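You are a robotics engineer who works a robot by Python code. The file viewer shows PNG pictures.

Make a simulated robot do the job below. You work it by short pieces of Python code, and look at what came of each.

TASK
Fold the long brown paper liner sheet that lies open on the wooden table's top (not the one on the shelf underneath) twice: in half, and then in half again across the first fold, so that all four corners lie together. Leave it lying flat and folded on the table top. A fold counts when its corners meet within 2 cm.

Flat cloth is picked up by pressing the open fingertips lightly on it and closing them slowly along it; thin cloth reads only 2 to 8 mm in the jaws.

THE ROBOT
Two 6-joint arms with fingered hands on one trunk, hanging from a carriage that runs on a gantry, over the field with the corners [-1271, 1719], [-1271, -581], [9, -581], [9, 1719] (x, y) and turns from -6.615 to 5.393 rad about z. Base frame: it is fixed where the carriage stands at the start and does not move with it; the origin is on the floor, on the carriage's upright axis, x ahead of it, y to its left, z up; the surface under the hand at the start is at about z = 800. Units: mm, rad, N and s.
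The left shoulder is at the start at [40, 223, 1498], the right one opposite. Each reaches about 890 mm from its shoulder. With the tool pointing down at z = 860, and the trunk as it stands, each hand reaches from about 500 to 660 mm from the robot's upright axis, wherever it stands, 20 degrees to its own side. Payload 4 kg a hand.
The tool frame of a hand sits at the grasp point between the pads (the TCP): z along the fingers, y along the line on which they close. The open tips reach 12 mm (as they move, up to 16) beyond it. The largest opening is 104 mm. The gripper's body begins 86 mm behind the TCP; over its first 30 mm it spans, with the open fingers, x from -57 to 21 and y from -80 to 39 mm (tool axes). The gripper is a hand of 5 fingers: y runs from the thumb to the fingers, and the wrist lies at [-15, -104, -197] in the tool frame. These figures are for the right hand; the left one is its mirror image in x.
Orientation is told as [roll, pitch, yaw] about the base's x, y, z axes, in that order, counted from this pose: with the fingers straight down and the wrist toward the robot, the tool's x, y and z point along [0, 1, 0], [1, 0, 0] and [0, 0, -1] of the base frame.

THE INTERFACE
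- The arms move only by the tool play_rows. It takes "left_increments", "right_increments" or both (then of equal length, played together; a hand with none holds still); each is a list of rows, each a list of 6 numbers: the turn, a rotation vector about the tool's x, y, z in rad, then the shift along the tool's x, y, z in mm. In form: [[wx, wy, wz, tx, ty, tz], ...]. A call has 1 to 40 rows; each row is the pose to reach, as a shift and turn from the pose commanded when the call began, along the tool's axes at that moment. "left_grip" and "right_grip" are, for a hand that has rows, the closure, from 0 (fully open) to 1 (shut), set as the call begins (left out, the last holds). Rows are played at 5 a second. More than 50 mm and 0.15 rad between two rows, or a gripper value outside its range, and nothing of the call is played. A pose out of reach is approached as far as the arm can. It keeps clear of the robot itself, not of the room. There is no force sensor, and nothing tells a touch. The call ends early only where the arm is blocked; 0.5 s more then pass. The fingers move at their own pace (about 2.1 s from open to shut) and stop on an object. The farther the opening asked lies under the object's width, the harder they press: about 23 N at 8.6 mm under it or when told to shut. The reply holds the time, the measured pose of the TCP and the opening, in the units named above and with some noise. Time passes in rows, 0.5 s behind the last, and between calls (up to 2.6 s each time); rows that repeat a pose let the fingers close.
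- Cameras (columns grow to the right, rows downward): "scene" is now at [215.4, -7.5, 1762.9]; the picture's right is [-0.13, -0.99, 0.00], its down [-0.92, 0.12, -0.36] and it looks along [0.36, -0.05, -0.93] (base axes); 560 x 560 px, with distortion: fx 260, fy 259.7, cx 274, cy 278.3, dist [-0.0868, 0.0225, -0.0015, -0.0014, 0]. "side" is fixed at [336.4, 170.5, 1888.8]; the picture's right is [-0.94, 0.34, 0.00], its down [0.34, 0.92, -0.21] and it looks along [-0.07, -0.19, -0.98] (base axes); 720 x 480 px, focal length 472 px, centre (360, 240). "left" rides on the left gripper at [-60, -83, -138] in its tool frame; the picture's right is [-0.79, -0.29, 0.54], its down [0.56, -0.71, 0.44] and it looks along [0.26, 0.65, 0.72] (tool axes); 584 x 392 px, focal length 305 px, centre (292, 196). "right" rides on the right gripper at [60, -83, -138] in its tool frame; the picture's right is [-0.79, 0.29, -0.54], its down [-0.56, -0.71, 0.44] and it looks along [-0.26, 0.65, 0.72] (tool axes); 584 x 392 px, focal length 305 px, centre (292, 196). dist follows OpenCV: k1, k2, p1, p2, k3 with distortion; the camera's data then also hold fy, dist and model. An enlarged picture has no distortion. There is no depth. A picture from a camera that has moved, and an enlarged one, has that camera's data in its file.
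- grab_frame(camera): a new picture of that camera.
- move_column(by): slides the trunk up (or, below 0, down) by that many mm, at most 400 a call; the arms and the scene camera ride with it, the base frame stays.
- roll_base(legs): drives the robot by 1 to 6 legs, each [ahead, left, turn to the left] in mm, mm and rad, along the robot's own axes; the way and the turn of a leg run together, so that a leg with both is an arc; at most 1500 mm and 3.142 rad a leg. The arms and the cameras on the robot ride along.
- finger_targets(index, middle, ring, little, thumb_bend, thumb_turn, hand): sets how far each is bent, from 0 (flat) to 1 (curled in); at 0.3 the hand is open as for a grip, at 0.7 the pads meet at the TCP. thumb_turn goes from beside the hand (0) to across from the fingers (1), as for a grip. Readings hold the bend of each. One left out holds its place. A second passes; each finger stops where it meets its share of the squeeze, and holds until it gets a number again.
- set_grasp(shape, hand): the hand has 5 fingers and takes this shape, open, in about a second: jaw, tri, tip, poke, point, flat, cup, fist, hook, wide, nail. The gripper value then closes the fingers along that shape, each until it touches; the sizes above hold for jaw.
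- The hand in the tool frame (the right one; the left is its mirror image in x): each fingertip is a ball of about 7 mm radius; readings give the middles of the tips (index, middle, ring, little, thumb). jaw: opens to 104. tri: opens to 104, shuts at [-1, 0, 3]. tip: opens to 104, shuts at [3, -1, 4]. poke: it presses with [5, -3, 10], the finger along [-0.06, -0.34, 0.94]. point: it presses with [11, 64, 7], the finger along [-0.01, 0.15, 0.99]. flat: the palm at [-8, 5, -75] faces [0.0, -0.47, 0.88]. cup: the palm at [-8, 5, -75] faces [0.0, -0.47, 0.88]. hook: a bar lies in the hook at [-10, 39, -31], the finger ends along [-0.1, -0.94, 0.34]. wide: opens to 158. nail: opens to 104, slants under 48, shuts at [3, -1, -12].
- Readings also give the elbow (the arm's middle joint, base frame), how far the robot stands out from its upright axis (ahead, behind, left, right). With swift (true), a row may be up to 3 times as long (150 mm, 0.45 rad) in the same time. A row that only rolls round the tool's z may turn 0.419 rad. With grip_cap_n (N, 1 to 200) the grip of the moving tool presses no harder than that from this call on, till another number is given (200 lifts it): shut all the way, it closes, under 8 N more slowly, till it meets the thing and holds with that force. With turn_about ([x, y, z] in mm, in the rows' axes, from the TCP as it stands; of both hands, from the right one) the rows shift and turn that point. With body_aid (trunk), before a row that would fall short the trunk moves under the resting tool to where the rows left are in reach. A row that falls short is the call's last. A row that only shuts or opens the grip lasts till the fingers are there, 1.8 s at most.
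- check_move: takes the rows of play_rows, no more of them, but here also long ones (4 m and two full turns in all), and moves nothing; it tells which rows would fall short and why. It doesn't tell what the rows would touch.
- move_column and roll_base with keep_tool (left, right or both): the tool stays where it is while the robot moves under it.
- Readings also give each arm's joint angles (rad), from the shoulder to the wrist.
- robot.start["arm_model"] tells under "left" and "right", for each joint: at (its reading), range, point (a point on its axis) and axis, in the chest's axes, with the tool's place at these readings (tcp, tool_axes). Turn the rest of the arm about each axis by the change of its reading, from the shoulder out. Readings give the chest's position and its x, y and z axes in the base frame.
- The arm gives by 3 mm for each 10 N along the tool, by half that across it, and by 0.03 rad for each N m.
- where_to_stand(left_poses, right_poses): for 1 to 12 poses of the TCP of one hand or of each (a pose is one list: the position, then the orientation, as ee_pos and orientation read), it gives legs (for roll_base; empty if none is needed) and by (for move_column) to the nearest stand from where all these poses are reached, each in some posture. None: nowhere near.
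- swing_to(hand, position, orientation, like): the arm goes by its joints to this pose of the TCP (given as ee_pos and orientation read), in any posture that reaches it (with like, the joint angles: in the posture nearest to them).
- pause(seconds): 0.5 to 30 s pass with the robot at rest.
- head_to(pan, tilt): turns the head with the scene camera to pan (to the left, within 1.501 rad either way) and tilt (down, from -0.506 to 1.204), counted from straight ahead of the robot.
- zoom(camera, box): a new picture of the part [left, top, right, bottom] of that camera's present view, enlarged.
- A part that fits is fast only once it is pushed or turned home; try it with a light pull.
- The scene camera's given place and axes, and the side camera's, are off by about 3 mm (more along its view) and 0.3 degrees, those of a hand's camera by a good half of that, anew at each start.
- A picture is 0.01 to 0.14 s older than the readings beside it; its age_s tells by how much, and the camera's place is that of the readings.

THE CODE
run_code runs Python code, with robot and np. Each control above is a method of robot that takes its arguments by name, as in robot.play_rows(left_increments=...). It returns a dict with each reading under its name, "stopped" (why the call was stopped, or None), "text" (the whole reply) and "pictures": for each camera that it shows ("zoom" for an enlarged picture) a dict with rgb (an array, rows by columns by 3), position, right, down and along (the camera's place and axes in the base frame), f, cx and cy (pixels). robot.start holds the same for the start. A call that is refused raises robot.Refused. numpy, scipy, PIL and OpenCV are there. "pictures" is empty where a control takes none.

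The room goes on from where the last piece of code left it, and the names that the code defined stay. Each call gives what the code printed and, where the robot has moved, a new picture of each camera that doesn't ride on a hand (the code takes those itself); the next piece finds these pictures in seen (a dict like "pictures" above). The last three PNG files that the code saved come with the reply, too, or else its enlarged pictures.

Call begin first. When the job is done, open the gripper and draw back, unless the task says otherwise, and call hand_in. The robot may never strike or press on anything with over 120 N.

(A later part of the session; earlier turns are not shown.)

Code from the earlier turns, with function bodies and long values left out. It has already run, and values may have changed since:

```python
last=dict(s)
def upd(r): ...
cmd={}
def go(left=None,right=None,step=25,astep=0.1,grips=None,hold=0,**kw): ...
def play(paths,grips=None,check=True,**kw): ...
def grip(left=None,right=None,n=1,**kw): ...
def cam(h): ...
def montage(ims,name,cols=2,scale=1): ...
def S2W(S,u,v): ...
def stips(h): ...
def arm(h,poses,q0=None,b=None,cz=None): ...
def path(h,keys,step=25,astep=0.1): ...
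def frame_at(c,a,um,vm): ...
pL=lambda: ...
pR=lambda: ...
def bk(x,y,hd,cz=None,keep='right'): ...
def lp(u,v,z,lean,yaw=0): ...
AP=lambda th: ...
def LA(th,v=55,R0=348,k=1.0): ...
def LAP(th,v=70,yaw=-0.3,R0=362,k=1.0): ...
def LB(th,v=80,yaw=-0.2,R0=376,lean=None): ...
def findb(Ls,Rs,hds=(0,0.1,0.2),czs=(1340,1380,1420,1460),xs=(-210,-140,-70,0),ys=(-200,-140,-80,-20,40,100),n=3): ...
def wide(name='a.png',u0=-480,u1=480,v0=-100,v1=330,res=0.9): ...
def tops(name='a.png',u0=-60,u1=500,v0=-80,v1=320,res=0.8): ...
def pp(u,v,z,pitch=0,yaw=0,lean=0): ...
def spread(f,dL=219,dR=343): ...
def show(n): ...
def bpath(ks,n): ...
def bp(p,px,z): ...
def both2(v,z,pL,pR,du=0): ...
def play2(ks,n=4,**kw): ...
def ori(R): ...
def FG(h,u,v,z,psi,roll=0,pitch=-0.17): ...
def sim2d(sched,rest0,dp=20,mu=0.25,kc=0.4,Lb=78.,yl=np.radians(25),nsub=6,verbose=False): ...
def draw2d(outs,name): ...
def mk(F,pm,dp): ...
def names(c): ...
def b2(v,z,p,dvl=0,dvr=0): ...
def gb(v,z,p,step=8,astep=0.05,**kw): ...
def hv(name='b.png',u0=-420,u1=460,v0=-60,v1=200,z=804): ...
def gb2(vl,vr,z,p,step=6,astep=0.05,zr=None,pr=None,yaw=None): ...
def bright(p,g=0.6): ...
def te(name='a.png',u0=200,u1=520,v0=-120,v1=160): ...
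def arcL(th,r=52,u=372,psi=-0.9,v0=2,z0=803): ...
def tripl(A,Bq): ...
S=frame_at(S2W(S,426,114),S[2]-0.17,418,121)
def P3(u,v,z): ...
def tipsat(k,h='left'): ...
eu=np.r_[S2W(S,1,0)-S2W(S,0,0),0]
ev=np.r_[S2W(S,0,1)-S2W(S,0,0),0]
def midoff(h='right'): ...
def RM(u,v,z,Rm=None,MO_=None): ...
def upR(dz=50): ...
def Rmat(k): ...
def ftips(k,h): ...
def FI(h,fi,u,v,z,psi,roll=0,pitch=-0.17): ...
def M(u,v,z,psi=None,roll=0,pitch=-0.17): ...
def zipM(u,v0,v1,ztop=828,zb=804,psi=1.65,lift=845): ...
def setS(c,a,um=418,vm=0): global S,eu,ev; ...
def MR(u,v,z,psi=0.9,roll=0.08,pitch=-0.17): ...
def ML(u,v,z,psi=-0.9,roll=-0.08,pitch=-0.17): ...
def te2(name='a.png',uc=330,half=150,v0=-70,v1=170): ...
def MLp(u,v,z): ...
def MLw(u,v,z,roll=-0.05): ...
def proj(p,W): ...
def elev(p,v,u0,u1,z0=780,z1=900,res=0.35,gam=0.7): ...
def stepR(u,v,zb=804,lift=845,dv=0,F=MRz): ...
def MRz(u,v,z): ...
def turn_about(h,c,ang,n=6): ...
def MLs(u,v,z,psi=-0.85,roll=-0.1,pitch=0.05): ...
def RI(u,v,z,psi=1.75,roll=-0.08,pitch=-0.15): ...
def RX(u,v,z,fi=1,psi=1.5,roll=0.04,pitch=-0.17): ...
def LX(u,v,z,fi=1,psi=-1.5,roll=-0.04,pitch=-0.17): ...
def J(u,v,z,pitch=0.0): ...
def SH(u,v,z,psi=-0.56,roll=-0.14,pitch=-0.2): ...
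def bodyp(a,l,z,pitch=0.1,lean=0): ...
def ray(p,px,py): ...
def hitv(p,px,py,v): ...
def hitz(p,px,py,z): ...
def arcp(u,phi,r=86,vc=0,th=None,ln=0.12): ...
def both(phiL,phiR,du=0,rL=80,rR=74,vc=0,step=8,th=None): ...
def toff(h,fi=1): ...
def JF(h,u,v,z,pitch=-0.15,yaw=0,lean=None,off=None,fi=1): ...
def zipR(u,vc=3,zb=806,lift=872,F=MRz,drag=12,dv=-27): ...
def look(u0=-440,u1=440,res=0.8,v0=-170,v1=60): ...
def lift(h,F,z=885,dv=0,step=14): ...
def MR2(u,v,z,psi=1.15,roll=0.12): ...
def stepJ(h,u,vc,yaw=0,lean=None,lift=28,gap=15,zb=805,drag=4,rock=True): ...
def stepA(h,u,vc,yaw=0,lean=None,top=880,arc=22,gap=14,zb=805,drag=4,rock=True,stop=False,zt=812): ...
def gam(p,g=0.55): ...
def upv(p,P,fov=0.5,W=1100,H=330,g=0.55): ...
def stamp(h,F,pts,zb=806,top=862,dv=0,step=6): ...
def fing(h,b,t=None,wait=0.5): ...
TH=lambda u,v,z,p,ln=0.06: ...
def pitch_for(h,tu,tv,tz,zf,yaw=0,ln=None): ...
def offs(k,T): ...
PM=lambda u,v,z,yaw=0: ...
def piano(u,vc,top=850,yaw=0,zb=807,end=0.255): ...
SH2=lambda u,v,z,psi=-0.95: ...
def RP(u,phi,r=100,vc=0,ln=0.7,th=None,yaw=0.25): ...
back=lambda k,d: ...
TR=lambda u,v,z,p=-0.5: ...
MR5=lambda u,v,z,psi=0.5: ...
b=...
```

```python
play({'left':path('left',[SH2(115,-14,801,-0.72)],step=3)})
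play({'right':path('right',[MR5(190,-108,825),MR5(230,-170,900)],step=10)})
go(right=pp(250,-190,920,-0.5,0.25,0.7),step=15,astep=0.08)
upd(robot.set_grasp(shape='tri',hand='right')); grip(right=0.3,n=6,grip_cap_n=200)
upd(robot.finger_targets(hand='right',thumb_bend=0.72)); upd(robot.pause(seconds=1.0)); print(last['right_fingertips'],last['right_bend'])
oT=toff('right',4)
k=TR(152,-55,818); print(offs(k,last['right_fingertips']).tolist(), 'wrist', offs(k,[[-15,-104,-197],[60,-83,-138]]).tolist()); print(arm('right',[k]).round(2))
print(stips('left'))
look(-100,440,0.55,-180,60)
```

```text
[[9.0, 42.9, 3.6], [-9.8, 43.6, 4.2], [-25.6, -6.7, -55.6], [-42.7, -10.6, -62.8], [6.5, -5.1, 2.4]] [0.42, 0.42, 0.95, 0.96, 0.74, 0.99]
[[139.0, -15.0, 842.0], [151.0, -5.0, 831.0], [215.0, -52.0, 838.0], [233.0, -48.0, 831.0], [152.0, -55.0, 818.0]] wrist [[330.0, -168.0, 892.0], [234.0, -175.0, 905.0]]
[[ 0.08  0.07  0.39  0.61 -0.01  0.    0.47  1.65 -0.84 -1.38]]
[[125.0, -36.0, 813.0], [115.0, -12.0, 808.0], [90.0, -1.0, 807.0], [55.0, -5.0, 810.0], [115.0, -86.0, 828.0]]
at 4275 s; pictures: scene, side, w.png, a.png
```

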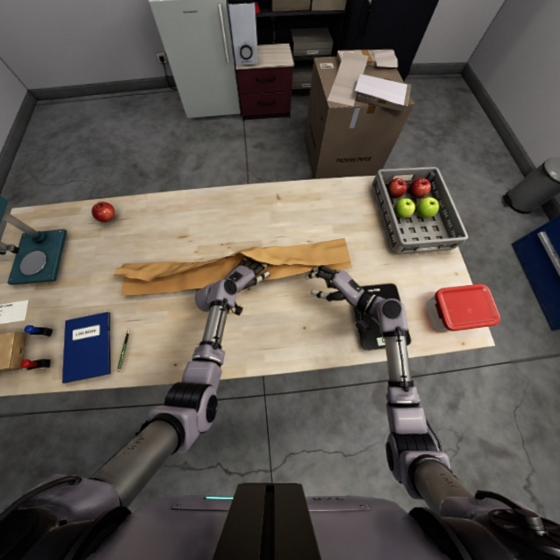

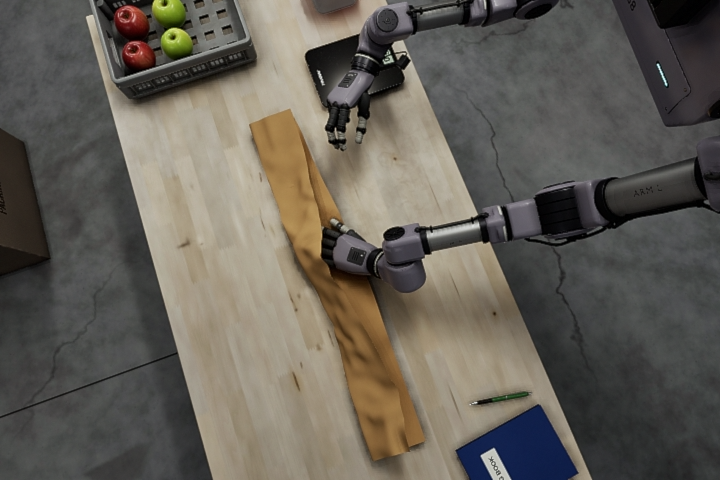

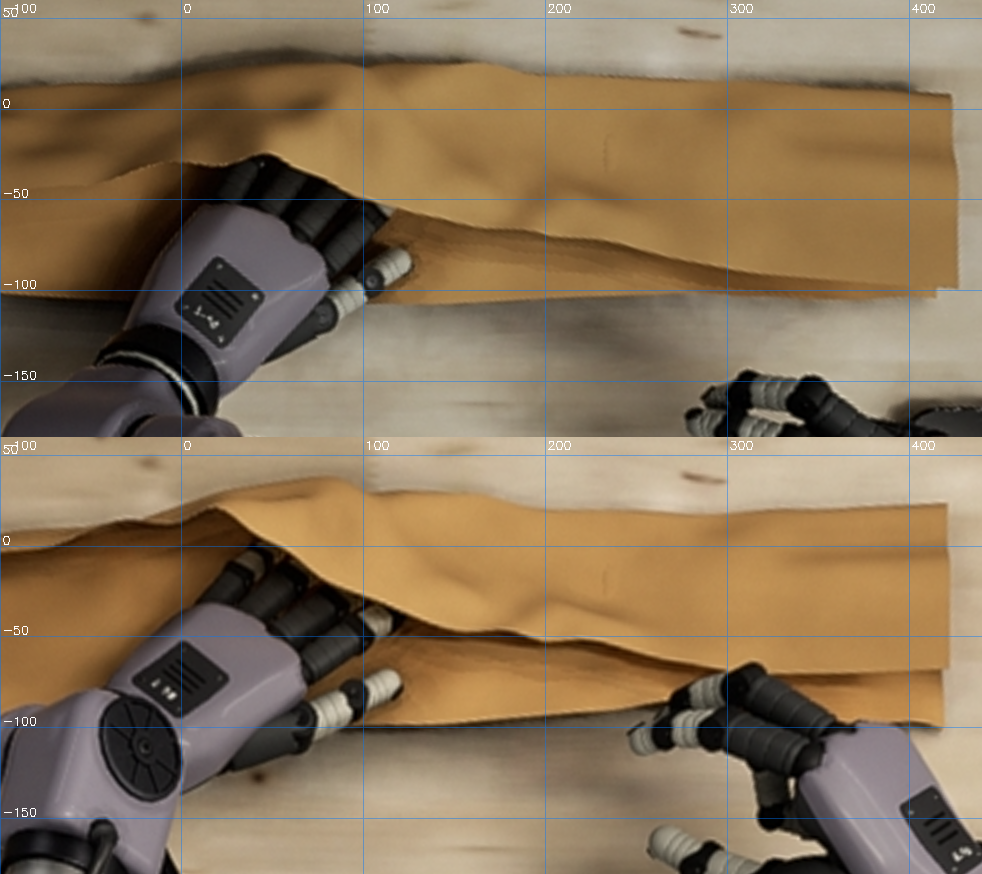

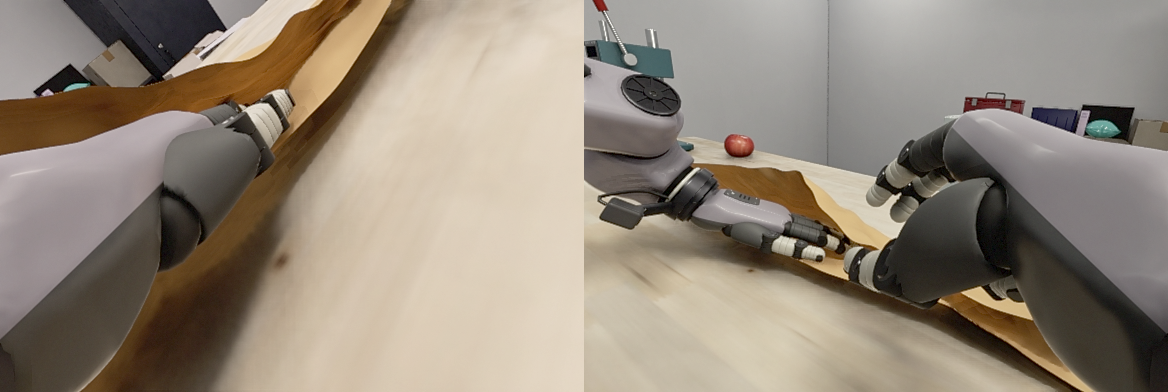

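```python
upd(robot.finger_targets(hand='right',index=0.25,middle=0.25,ring=0.05,little=0.0)); upd(robot.pause(seconds=2.5)); print(last['right_fingertips'],last['right_bend'])
oT=toff('right',4)
TR=lambda u,v,z,p=-0.5,ln=0.62: JF('right',u,v,z,p,0.25,ln,off=oT)
k=TR(152,-45,826); print(offs(k,last['right_fingertips']).tolist(), 'wrist', offs(k,[[-15,-104,-197],[60,-83,-138]]).tolist())
b=findb([cmd['left']],[TR(165,-100,830),k,TR(140,-20,905,-0.25),TR(140,-70,870)],hds=(-0.1,0.0,0.1,0.2),czs=(1360,1400),xs=(-260,-220,-180,-140),ys=(-190,-160,-130,-100,-70,-40),n=5)
```

```text
[[11.2, 66.1, -0.5], [-9.9, 68.3, 2.8], [-31.6, 67.3, -9.5], [-55.0, 55.1, -25.4], [6.5, -5.1, 2.4]] [0.25, 0.25, 0.26, 0.32, 0.75, 0.99]
[[135.0, 13.0, 865.0], [148.0, 25.0, 853.0], [172.0, 32.0, 850.0], [202.0, 29.0, 843.0], [152.0, -45.0, 826.0]] wrist [[320.0, -166.0, 910.0], [223.0, -169.0, 916.0]]
(-0.04, 0.1, 1400, -260, -160, [0.0, 0.19, 0.26, -0.15, 0.79, 1105.77, -0.78], [0.0, 0.12, 0.25, -0.16, 0.85, 1066.06, -0.61])
(-0.05, 0.2, 1400, -220, -190, [0.0, 0.24, 0.23, -0.17, 0.91, 1094.17, -0.88], [0.0, 0.17, 0.24, -0.16, 1.18, 1056.24, -0.54])
(-0.06, 0.0, 1400, -260, -100, [0.0, 0.24, 0.22, -0.18, 0.91, 1093.36, -0.73], [0.0, 0.09, 0.27, -0.13, 0.66, 1072.13, -0.72])
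(-0.06, 0.1, 1360, -260, -160, [0.0, 0.3, 0.23, -0.17, 1.05, 1052.87, -0.92], [0.0, 0.19, 0.23, -0.18, 1.12, 1022.59, -0.64])
(-0.07, -0.1, 1360, -260, -70, [0.0, 0.35, 0.21, -0.19, 1.21, 1037.68, -0.82], [0.0, 0.15, 0.22, -0.18, 0.85, 1034.69, -0.79])
at 4282 s; pictures: scene, side
```

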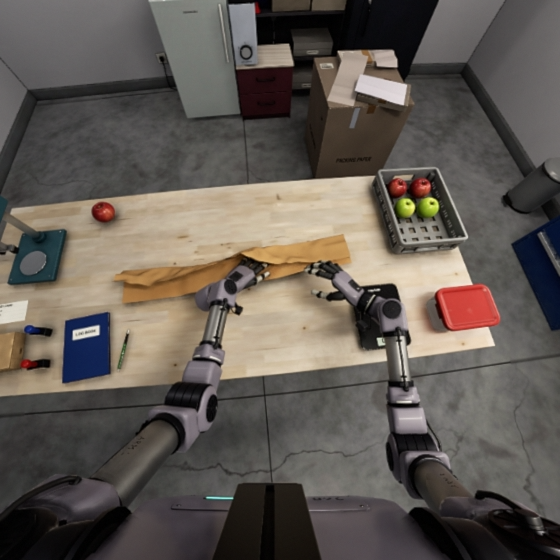

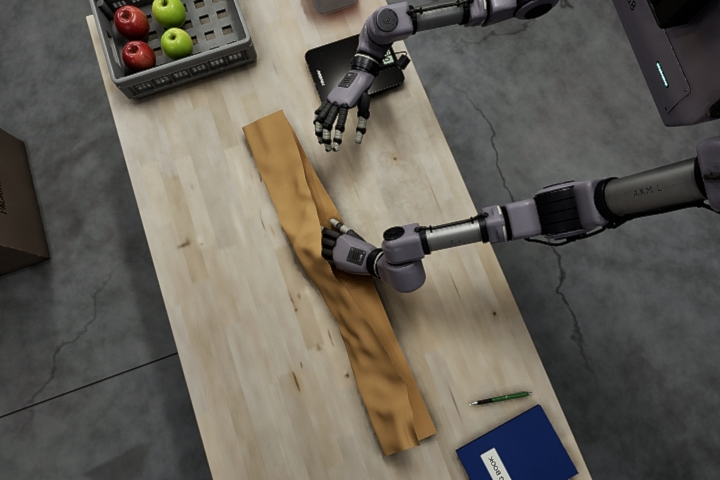

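```python
play({'left':path('left',[SH2(115,-14,805,-0.72)],step=3)})
go(right=pp(280,-190,960,-0.4,0.25,0.55),step=15)
bk(-245,-150,0.08,None,keep='left'); print(stips('left'))
play({'right':path('right',[TR(200,-130,890),TR(172,-110,850)],step=15)})
print(stips('right'))
look(-100,440,0.55,-180,90)
```

```text
[-250.0, -148.4, 0.08] None [ 272.1 -148.5  960.8] [ 58.4 -98.1 767.5]
[[123.0, -37.0, 814.0], [113.0, -14.0, 808.0], [87.0, -4.0, 808.0], [53.0, -7.0, 811.0], [113.0, -88.0, 830.0]]
[[154.0, -53.0, 889.0], [167.0, -40.0, 877.0], [193.0, -13.0, 891.0], [226.0, -20.0, 883.0], [172.0, -108.0, 853.0]]
at 4298 s; pictures: scene, side, w.png, a.png
```

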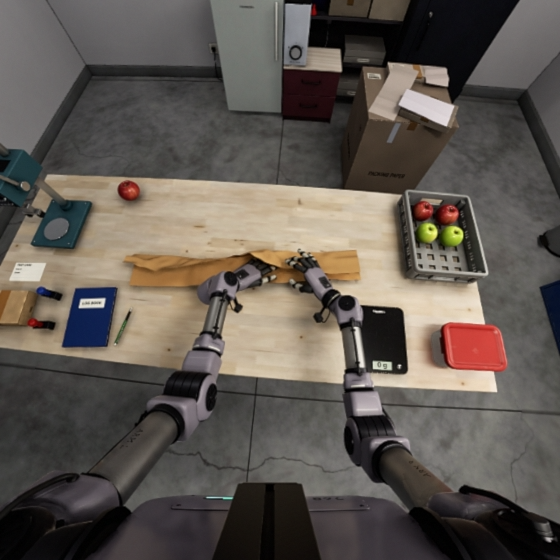

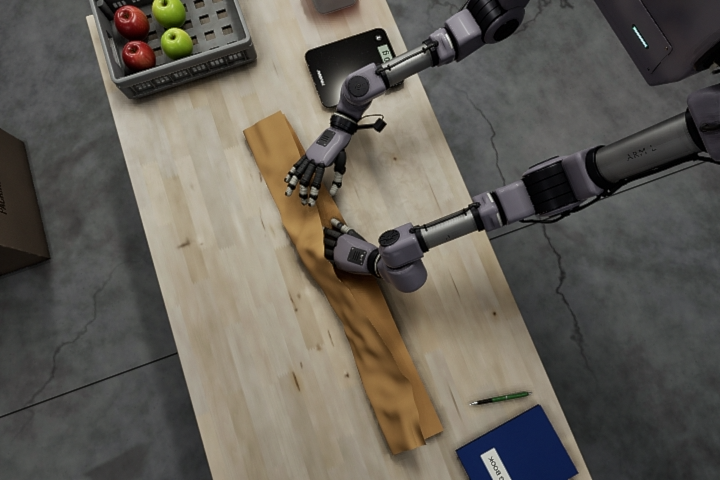

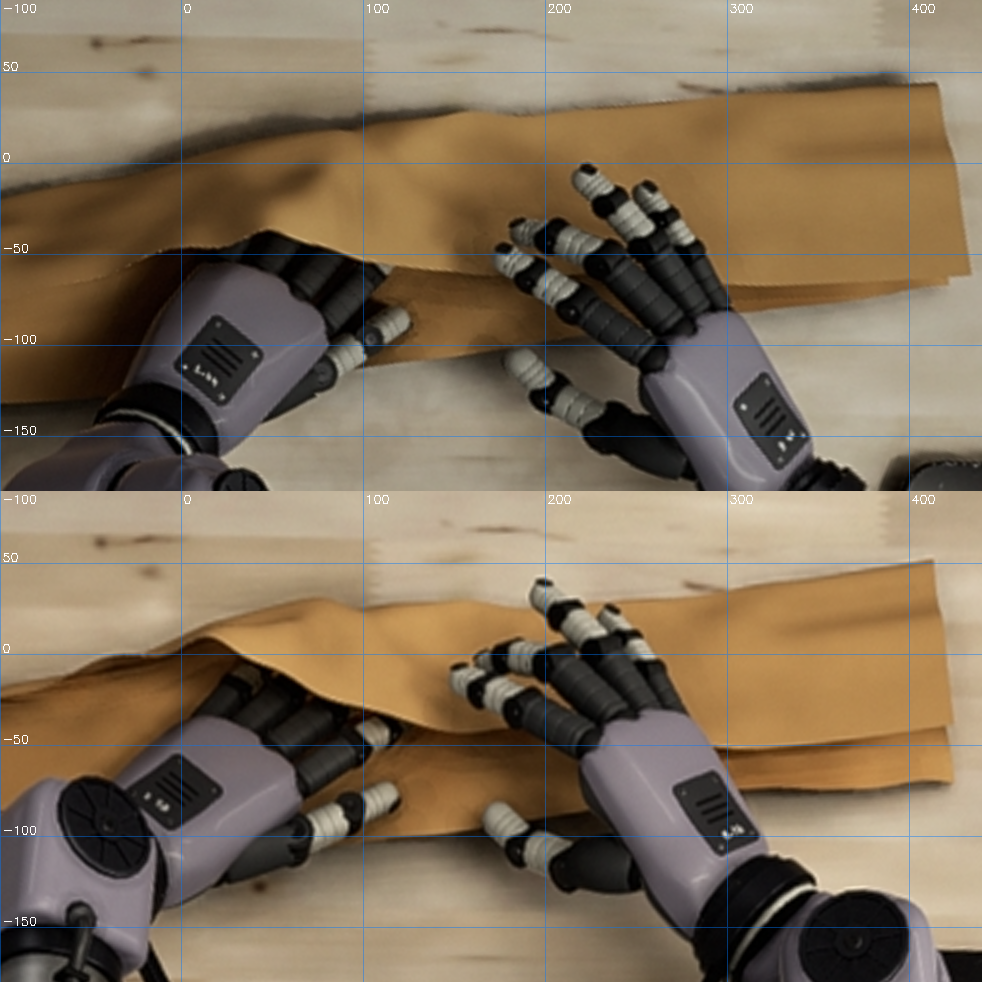

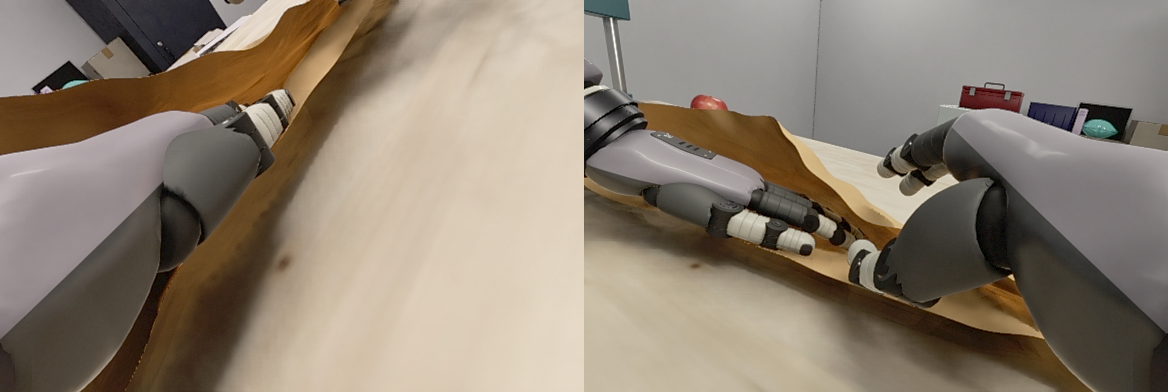

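```python
play({'right':path('right',[TR(160,-90,842),TR(154,-76,822),TR(150,-45,818)],step=5)})
print(stips('right'))
look(-100,440,0.55,-180,90)
```

```text
[[132.0, 12.0, 859.0], [144.0, 25.0, 847.0], [171.0, 52.0, 861.0], [203.0, 44.0, 853.0], [150.0, -43.0, 823.0]]
at 4303 s; pictures: scene, side, w.png, a.png
```

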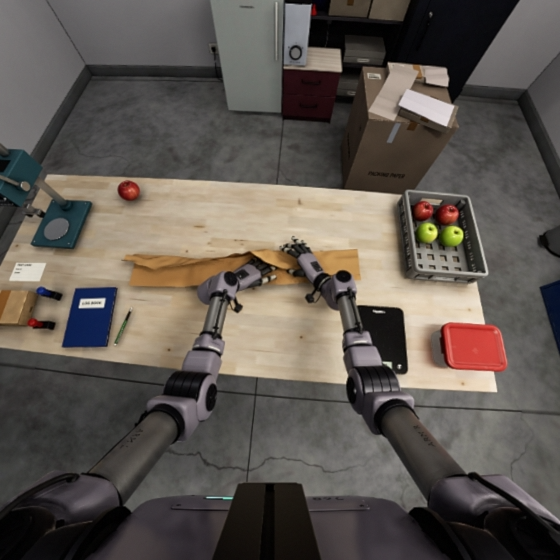

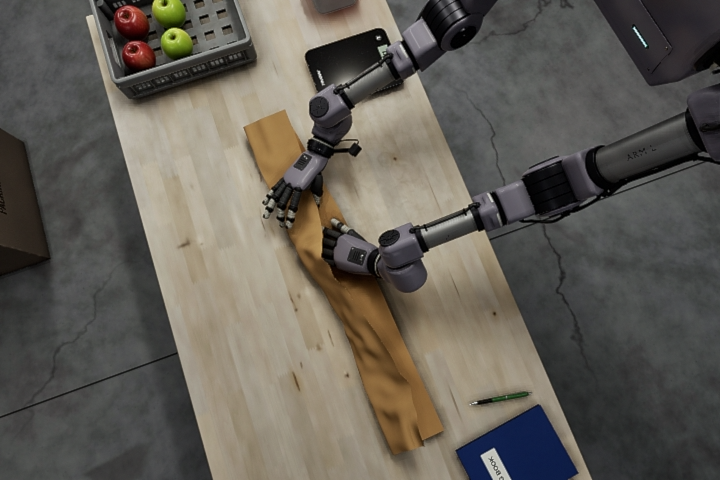

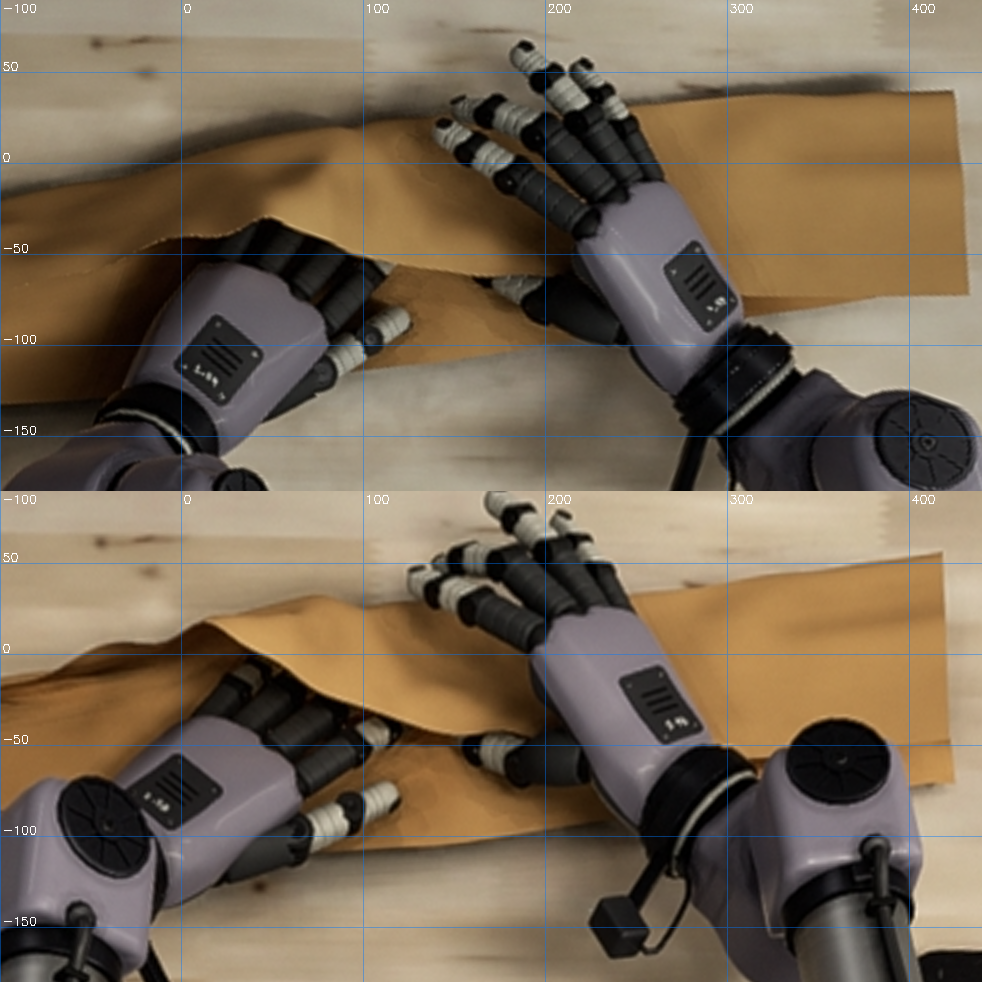

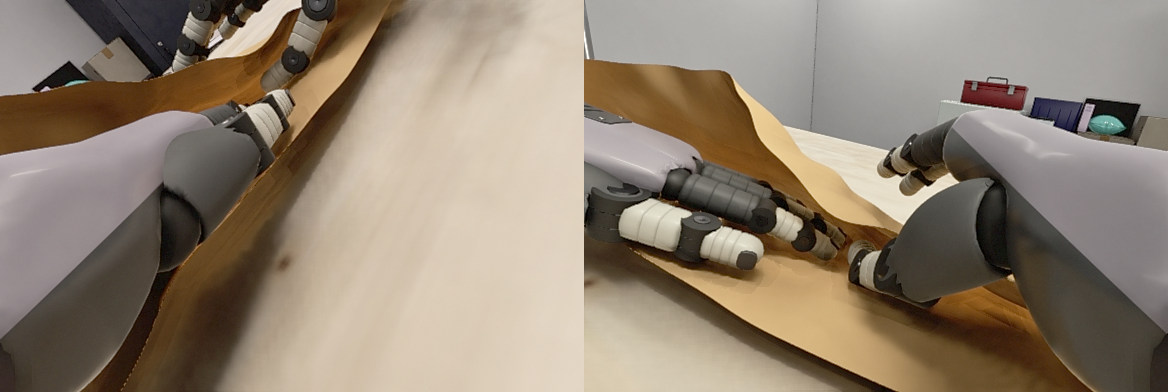

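```python
play({'right':path('right',[TR(148,-35,835),TR(146,-22,850)],step=4)})
pl=cam('left'); pr=cam('right')
play({'right':[cmd['right']]},check=False,grip_cap_n=14)
upd(robot.finger_targets(hand='right',index=0.74,middle=0.74)); upd(robot.pause(seconds=2.0))
print(stips('right'),last['right_bend'],last['right_fingertips'])
pl2=cam('left'); pr2=cam('right')
montage([bright(pl),bright(pr),bright(pl2),bright(pr2)],'a.png',cols=2)
wide('w.png',-100,440,-180,90,res=0.55)
```

```text
[[143.0, -11.0, 856.0], [159.0, -10.0, 848.0], [168.0, 76.0, 891.0], [200.0, 68.0, 884.0], [146.0, -24.0, 849.0]] [0.71, 0.73, 0.05, 0.0, 0.69, 0.98] [[6.4, 6.8, 2.5], [-10.0, 0.6, -1.6], [-35.1, 92.1, -18.0], [-58.4, 74.7, -35.8], [6.5, -7.8, 3.1]]
at 4310 s; pictures: scene, side, a.png, w.png
```

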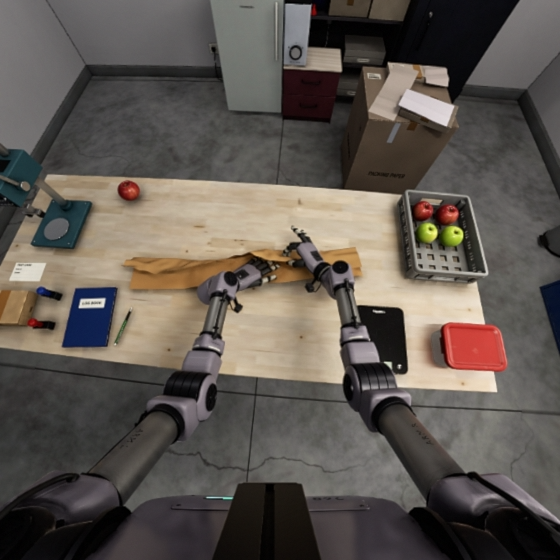

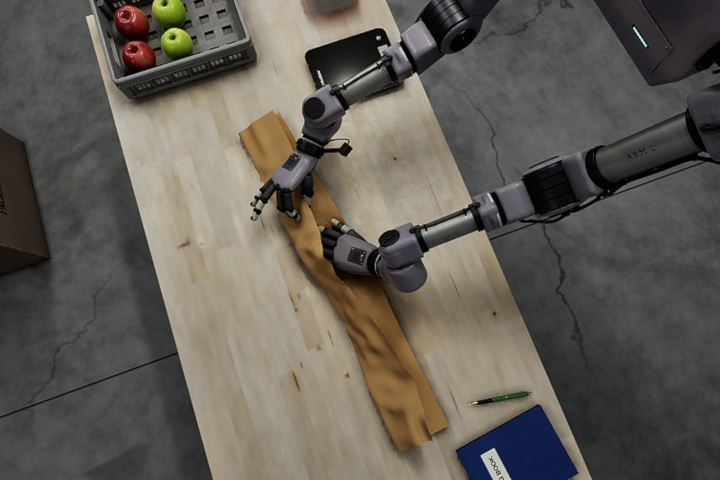

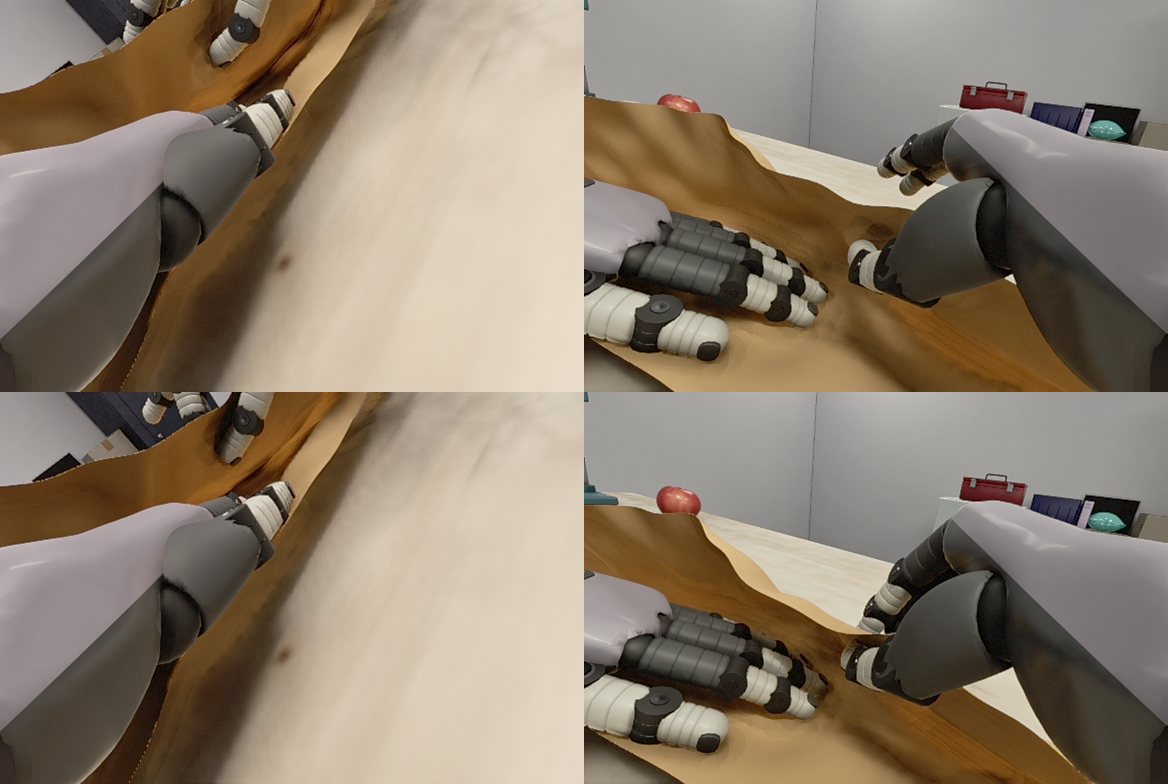

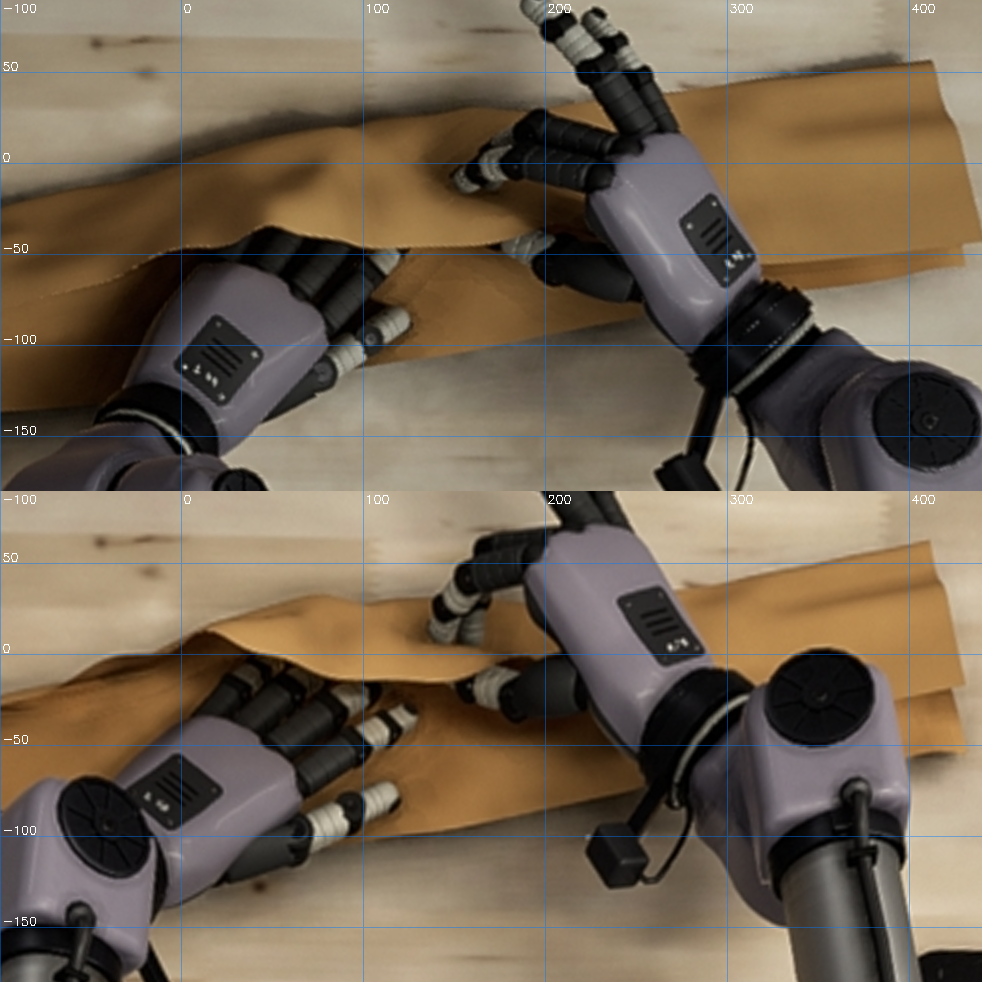

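```python
print(arm('left',[SH2(116,-6,803,-0.68)]).round(2))
play({'left':path('left',[SH2(115,-14,820,-0.72),SH2(116,-6,820,-0.68)],step=5,astep=0.04)})
play({'left':path('left',[SH2(116,-6,802,-0.68)],step=4)})
print(stips('left'))
oP=(toff('right',4)+toff('right',0))/2
PP=lambda u,v,z,p=-0.4,ln=0.62: JF('right',u,v,z,p,0.25,ln,off=oP)
def perr(h): d=np.array(last[h+'_ee_pos'])-cmd[h][0]; return np.round([d@eu,d@ev,d[2]],1).tolist()
for v,z in ((-17,868),(-17,880)):
    go(right=PP(142,v,z),step=4,astep=0.04,hold=2); print(v,z,perr('right'),perr('left'))
look(-100,440,0.55,-180,90)
```

```text
[[ 0.    0.23  0.23  0.38 -0.17  0.    0.89  0.66 -0.76 -1.04]]
[[125.0, -28.0, 811.0], [116.0, -4.0, 806.0], [90.0, 5.0, 806.0], [54.0, -1.0, 807.0], [117.0, -79.0, 827.0]]
-17 868 [0.1, 1.8, 0.5] [0.4, 3.1, 3.2]
-17 880 [-0.6, 0.9, 0.7] [0.1, 3.4, 3.7]
at 4321 s; pictures: scene, side, w.png, a.png
```

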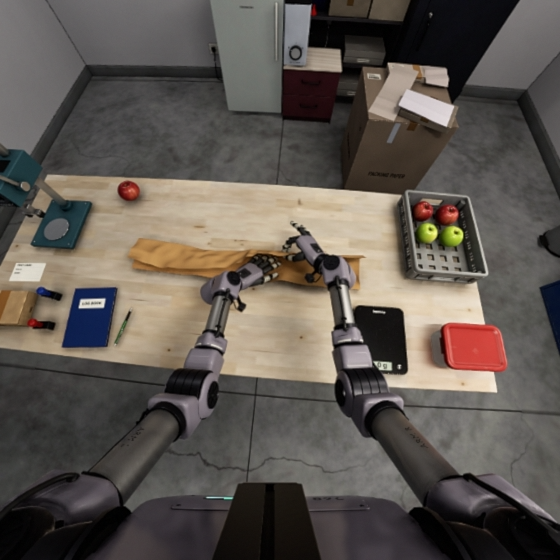

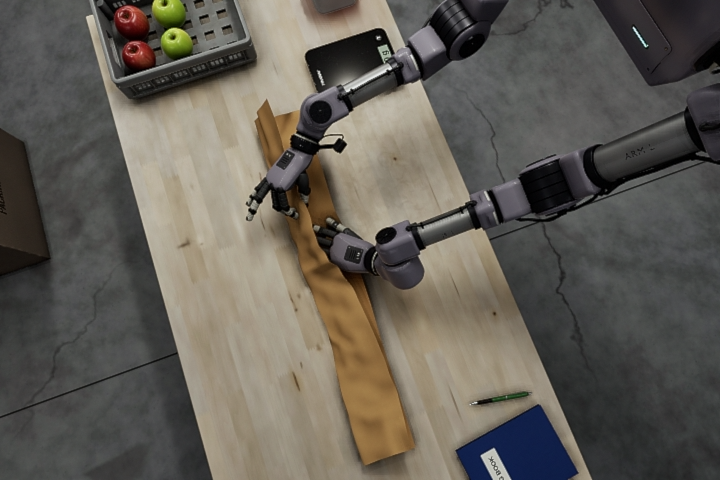

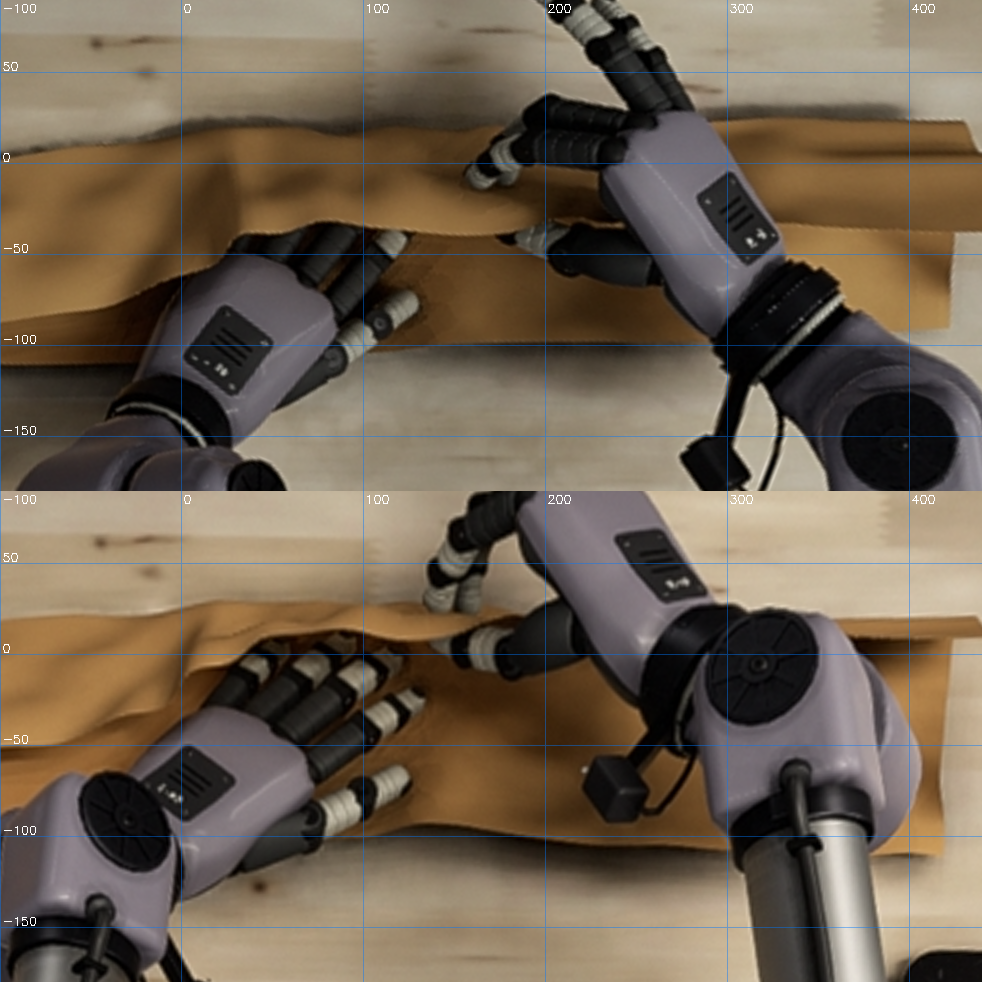

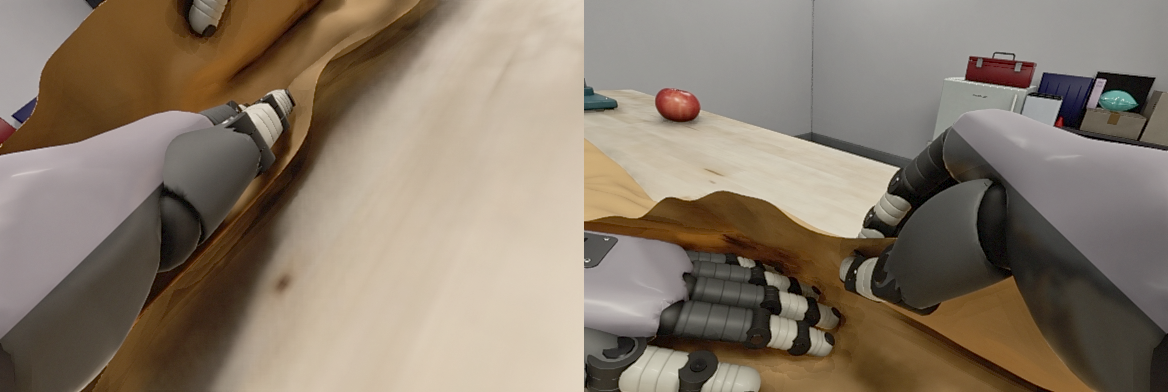

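```python
def PA(phi,r,u=142,vc=20,p=-0.45): return PP(u,vc-r*np.cos(phi),803+r*np.sin(phi),p)
for phi,r in ((1.11,92),(1.08,97),(0.95,97),(0.82,97)):
    go(right=PA(phi,r),step=4,astep=0.04,hold=2); print(phi,r,perr('right'),perr('left'),last['right_gripper_width'])
print(stips('left'),stips('right'))
look(-100,440,0.55,-180,90)
```

```text
1.11 92 [1.1, 1.1, 0.6] [0.9, 3.6, 3.7] 0.0
1.08 97 [0.4, 2.0, 0.8] [0.2, 3.3, 3.9] 0.0
0.95 97 [-0.8, 2.2, 2.9] [-0.0, 3.1, 3.8] 0.0
0.82 97 [-0.5, 1.0, 0.9] [0.3, 3.1, 3.6] 0.0
[[127.0, -28.0, 814.0], [116.0, -4.0, 809.0], [90.0, 4.0, 808.0], [56.0, 0.0, 810.0], [119.0, -79.0, 829.0]] [[141.0, -39.0, 878.0], [155.0, -35.0, 871.0], [164.0, 52.0, 910.0], [196.0, 44.0, 903.0], [142.0, -51.0, 871.0]]
at 4330 s; pictures: scene, side, w.png, a.png
```

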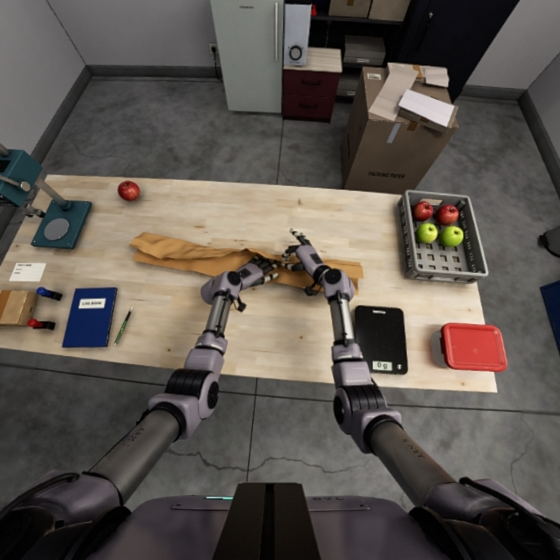

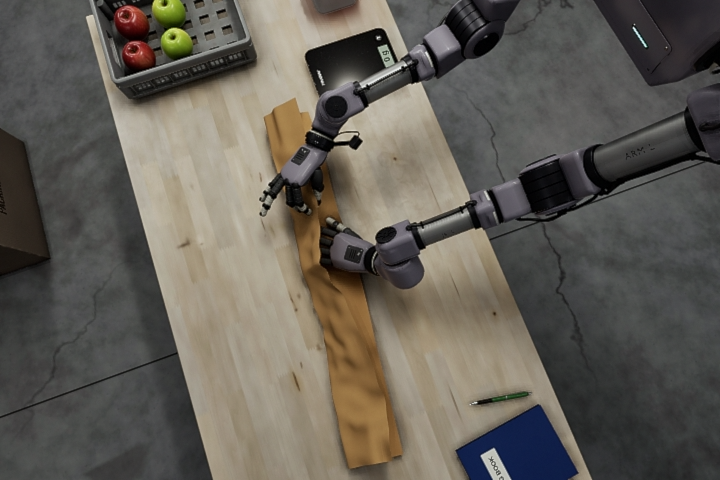

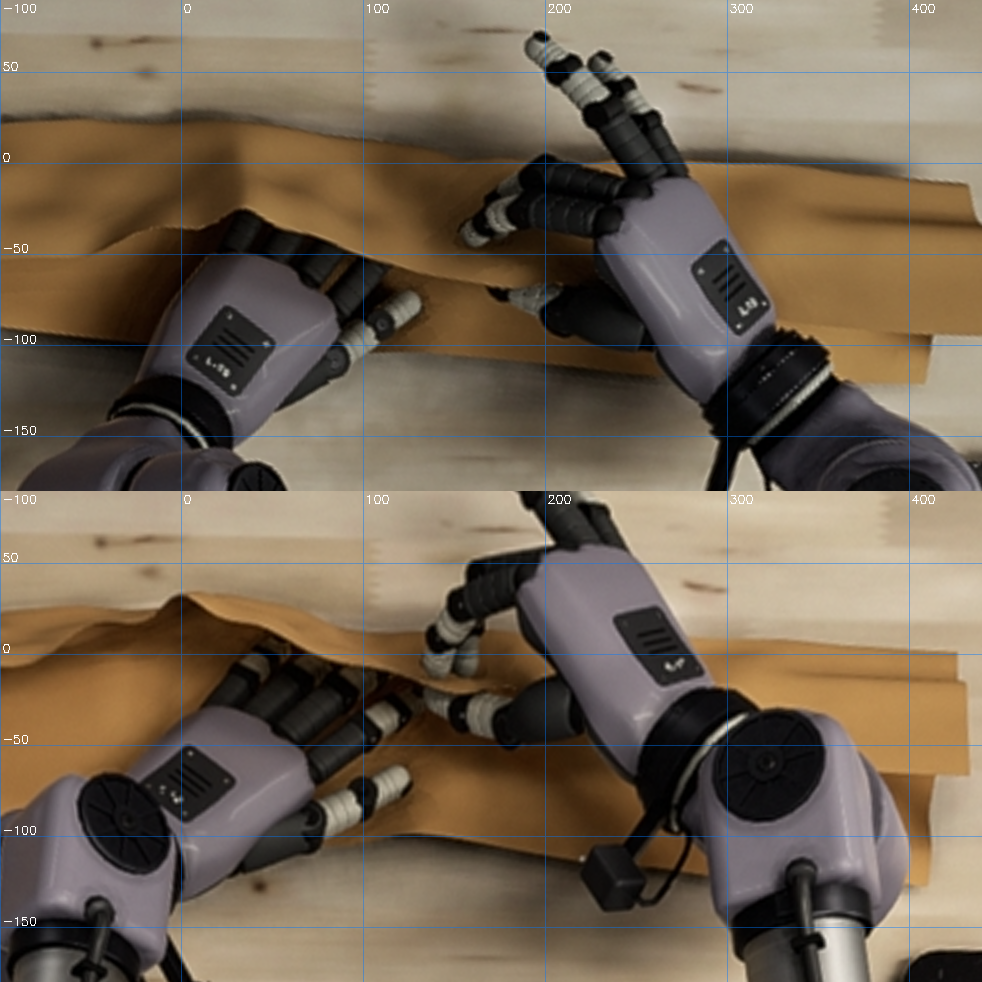

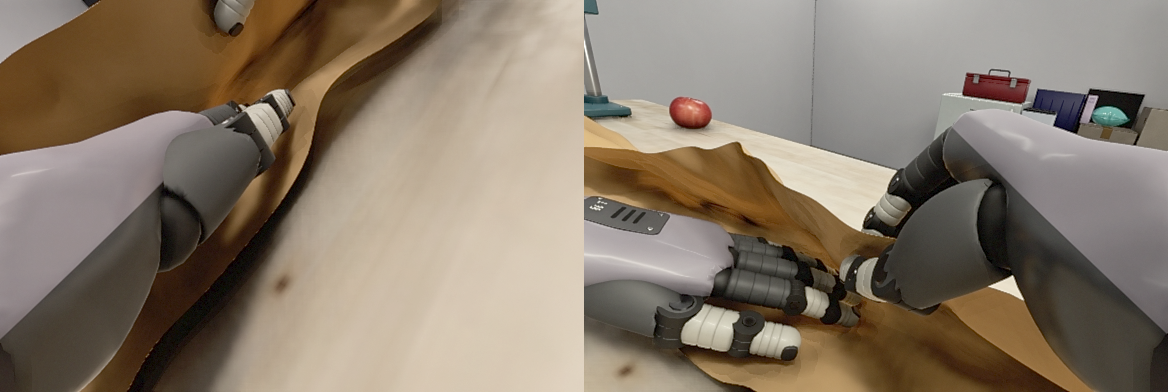

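```python
go(right=PA(0.8,82),step=4,astep=0.04,hold=1)
wide('w0.png',-100,440,-180,90,res=0.55)
play({'left':path('left',[SH2(116,-8,819,-0.68),SH2(80,-50,822,-0.72),SH2(20,-125,826,-0.75),SH2(-40,-170,880,-0.75)],step=9,astep=0.05)})
look(-460,440,0.8,-180,90)
```

```text
at 4340 s; pictures: scene, side, w0.png, w.png, a.png
```

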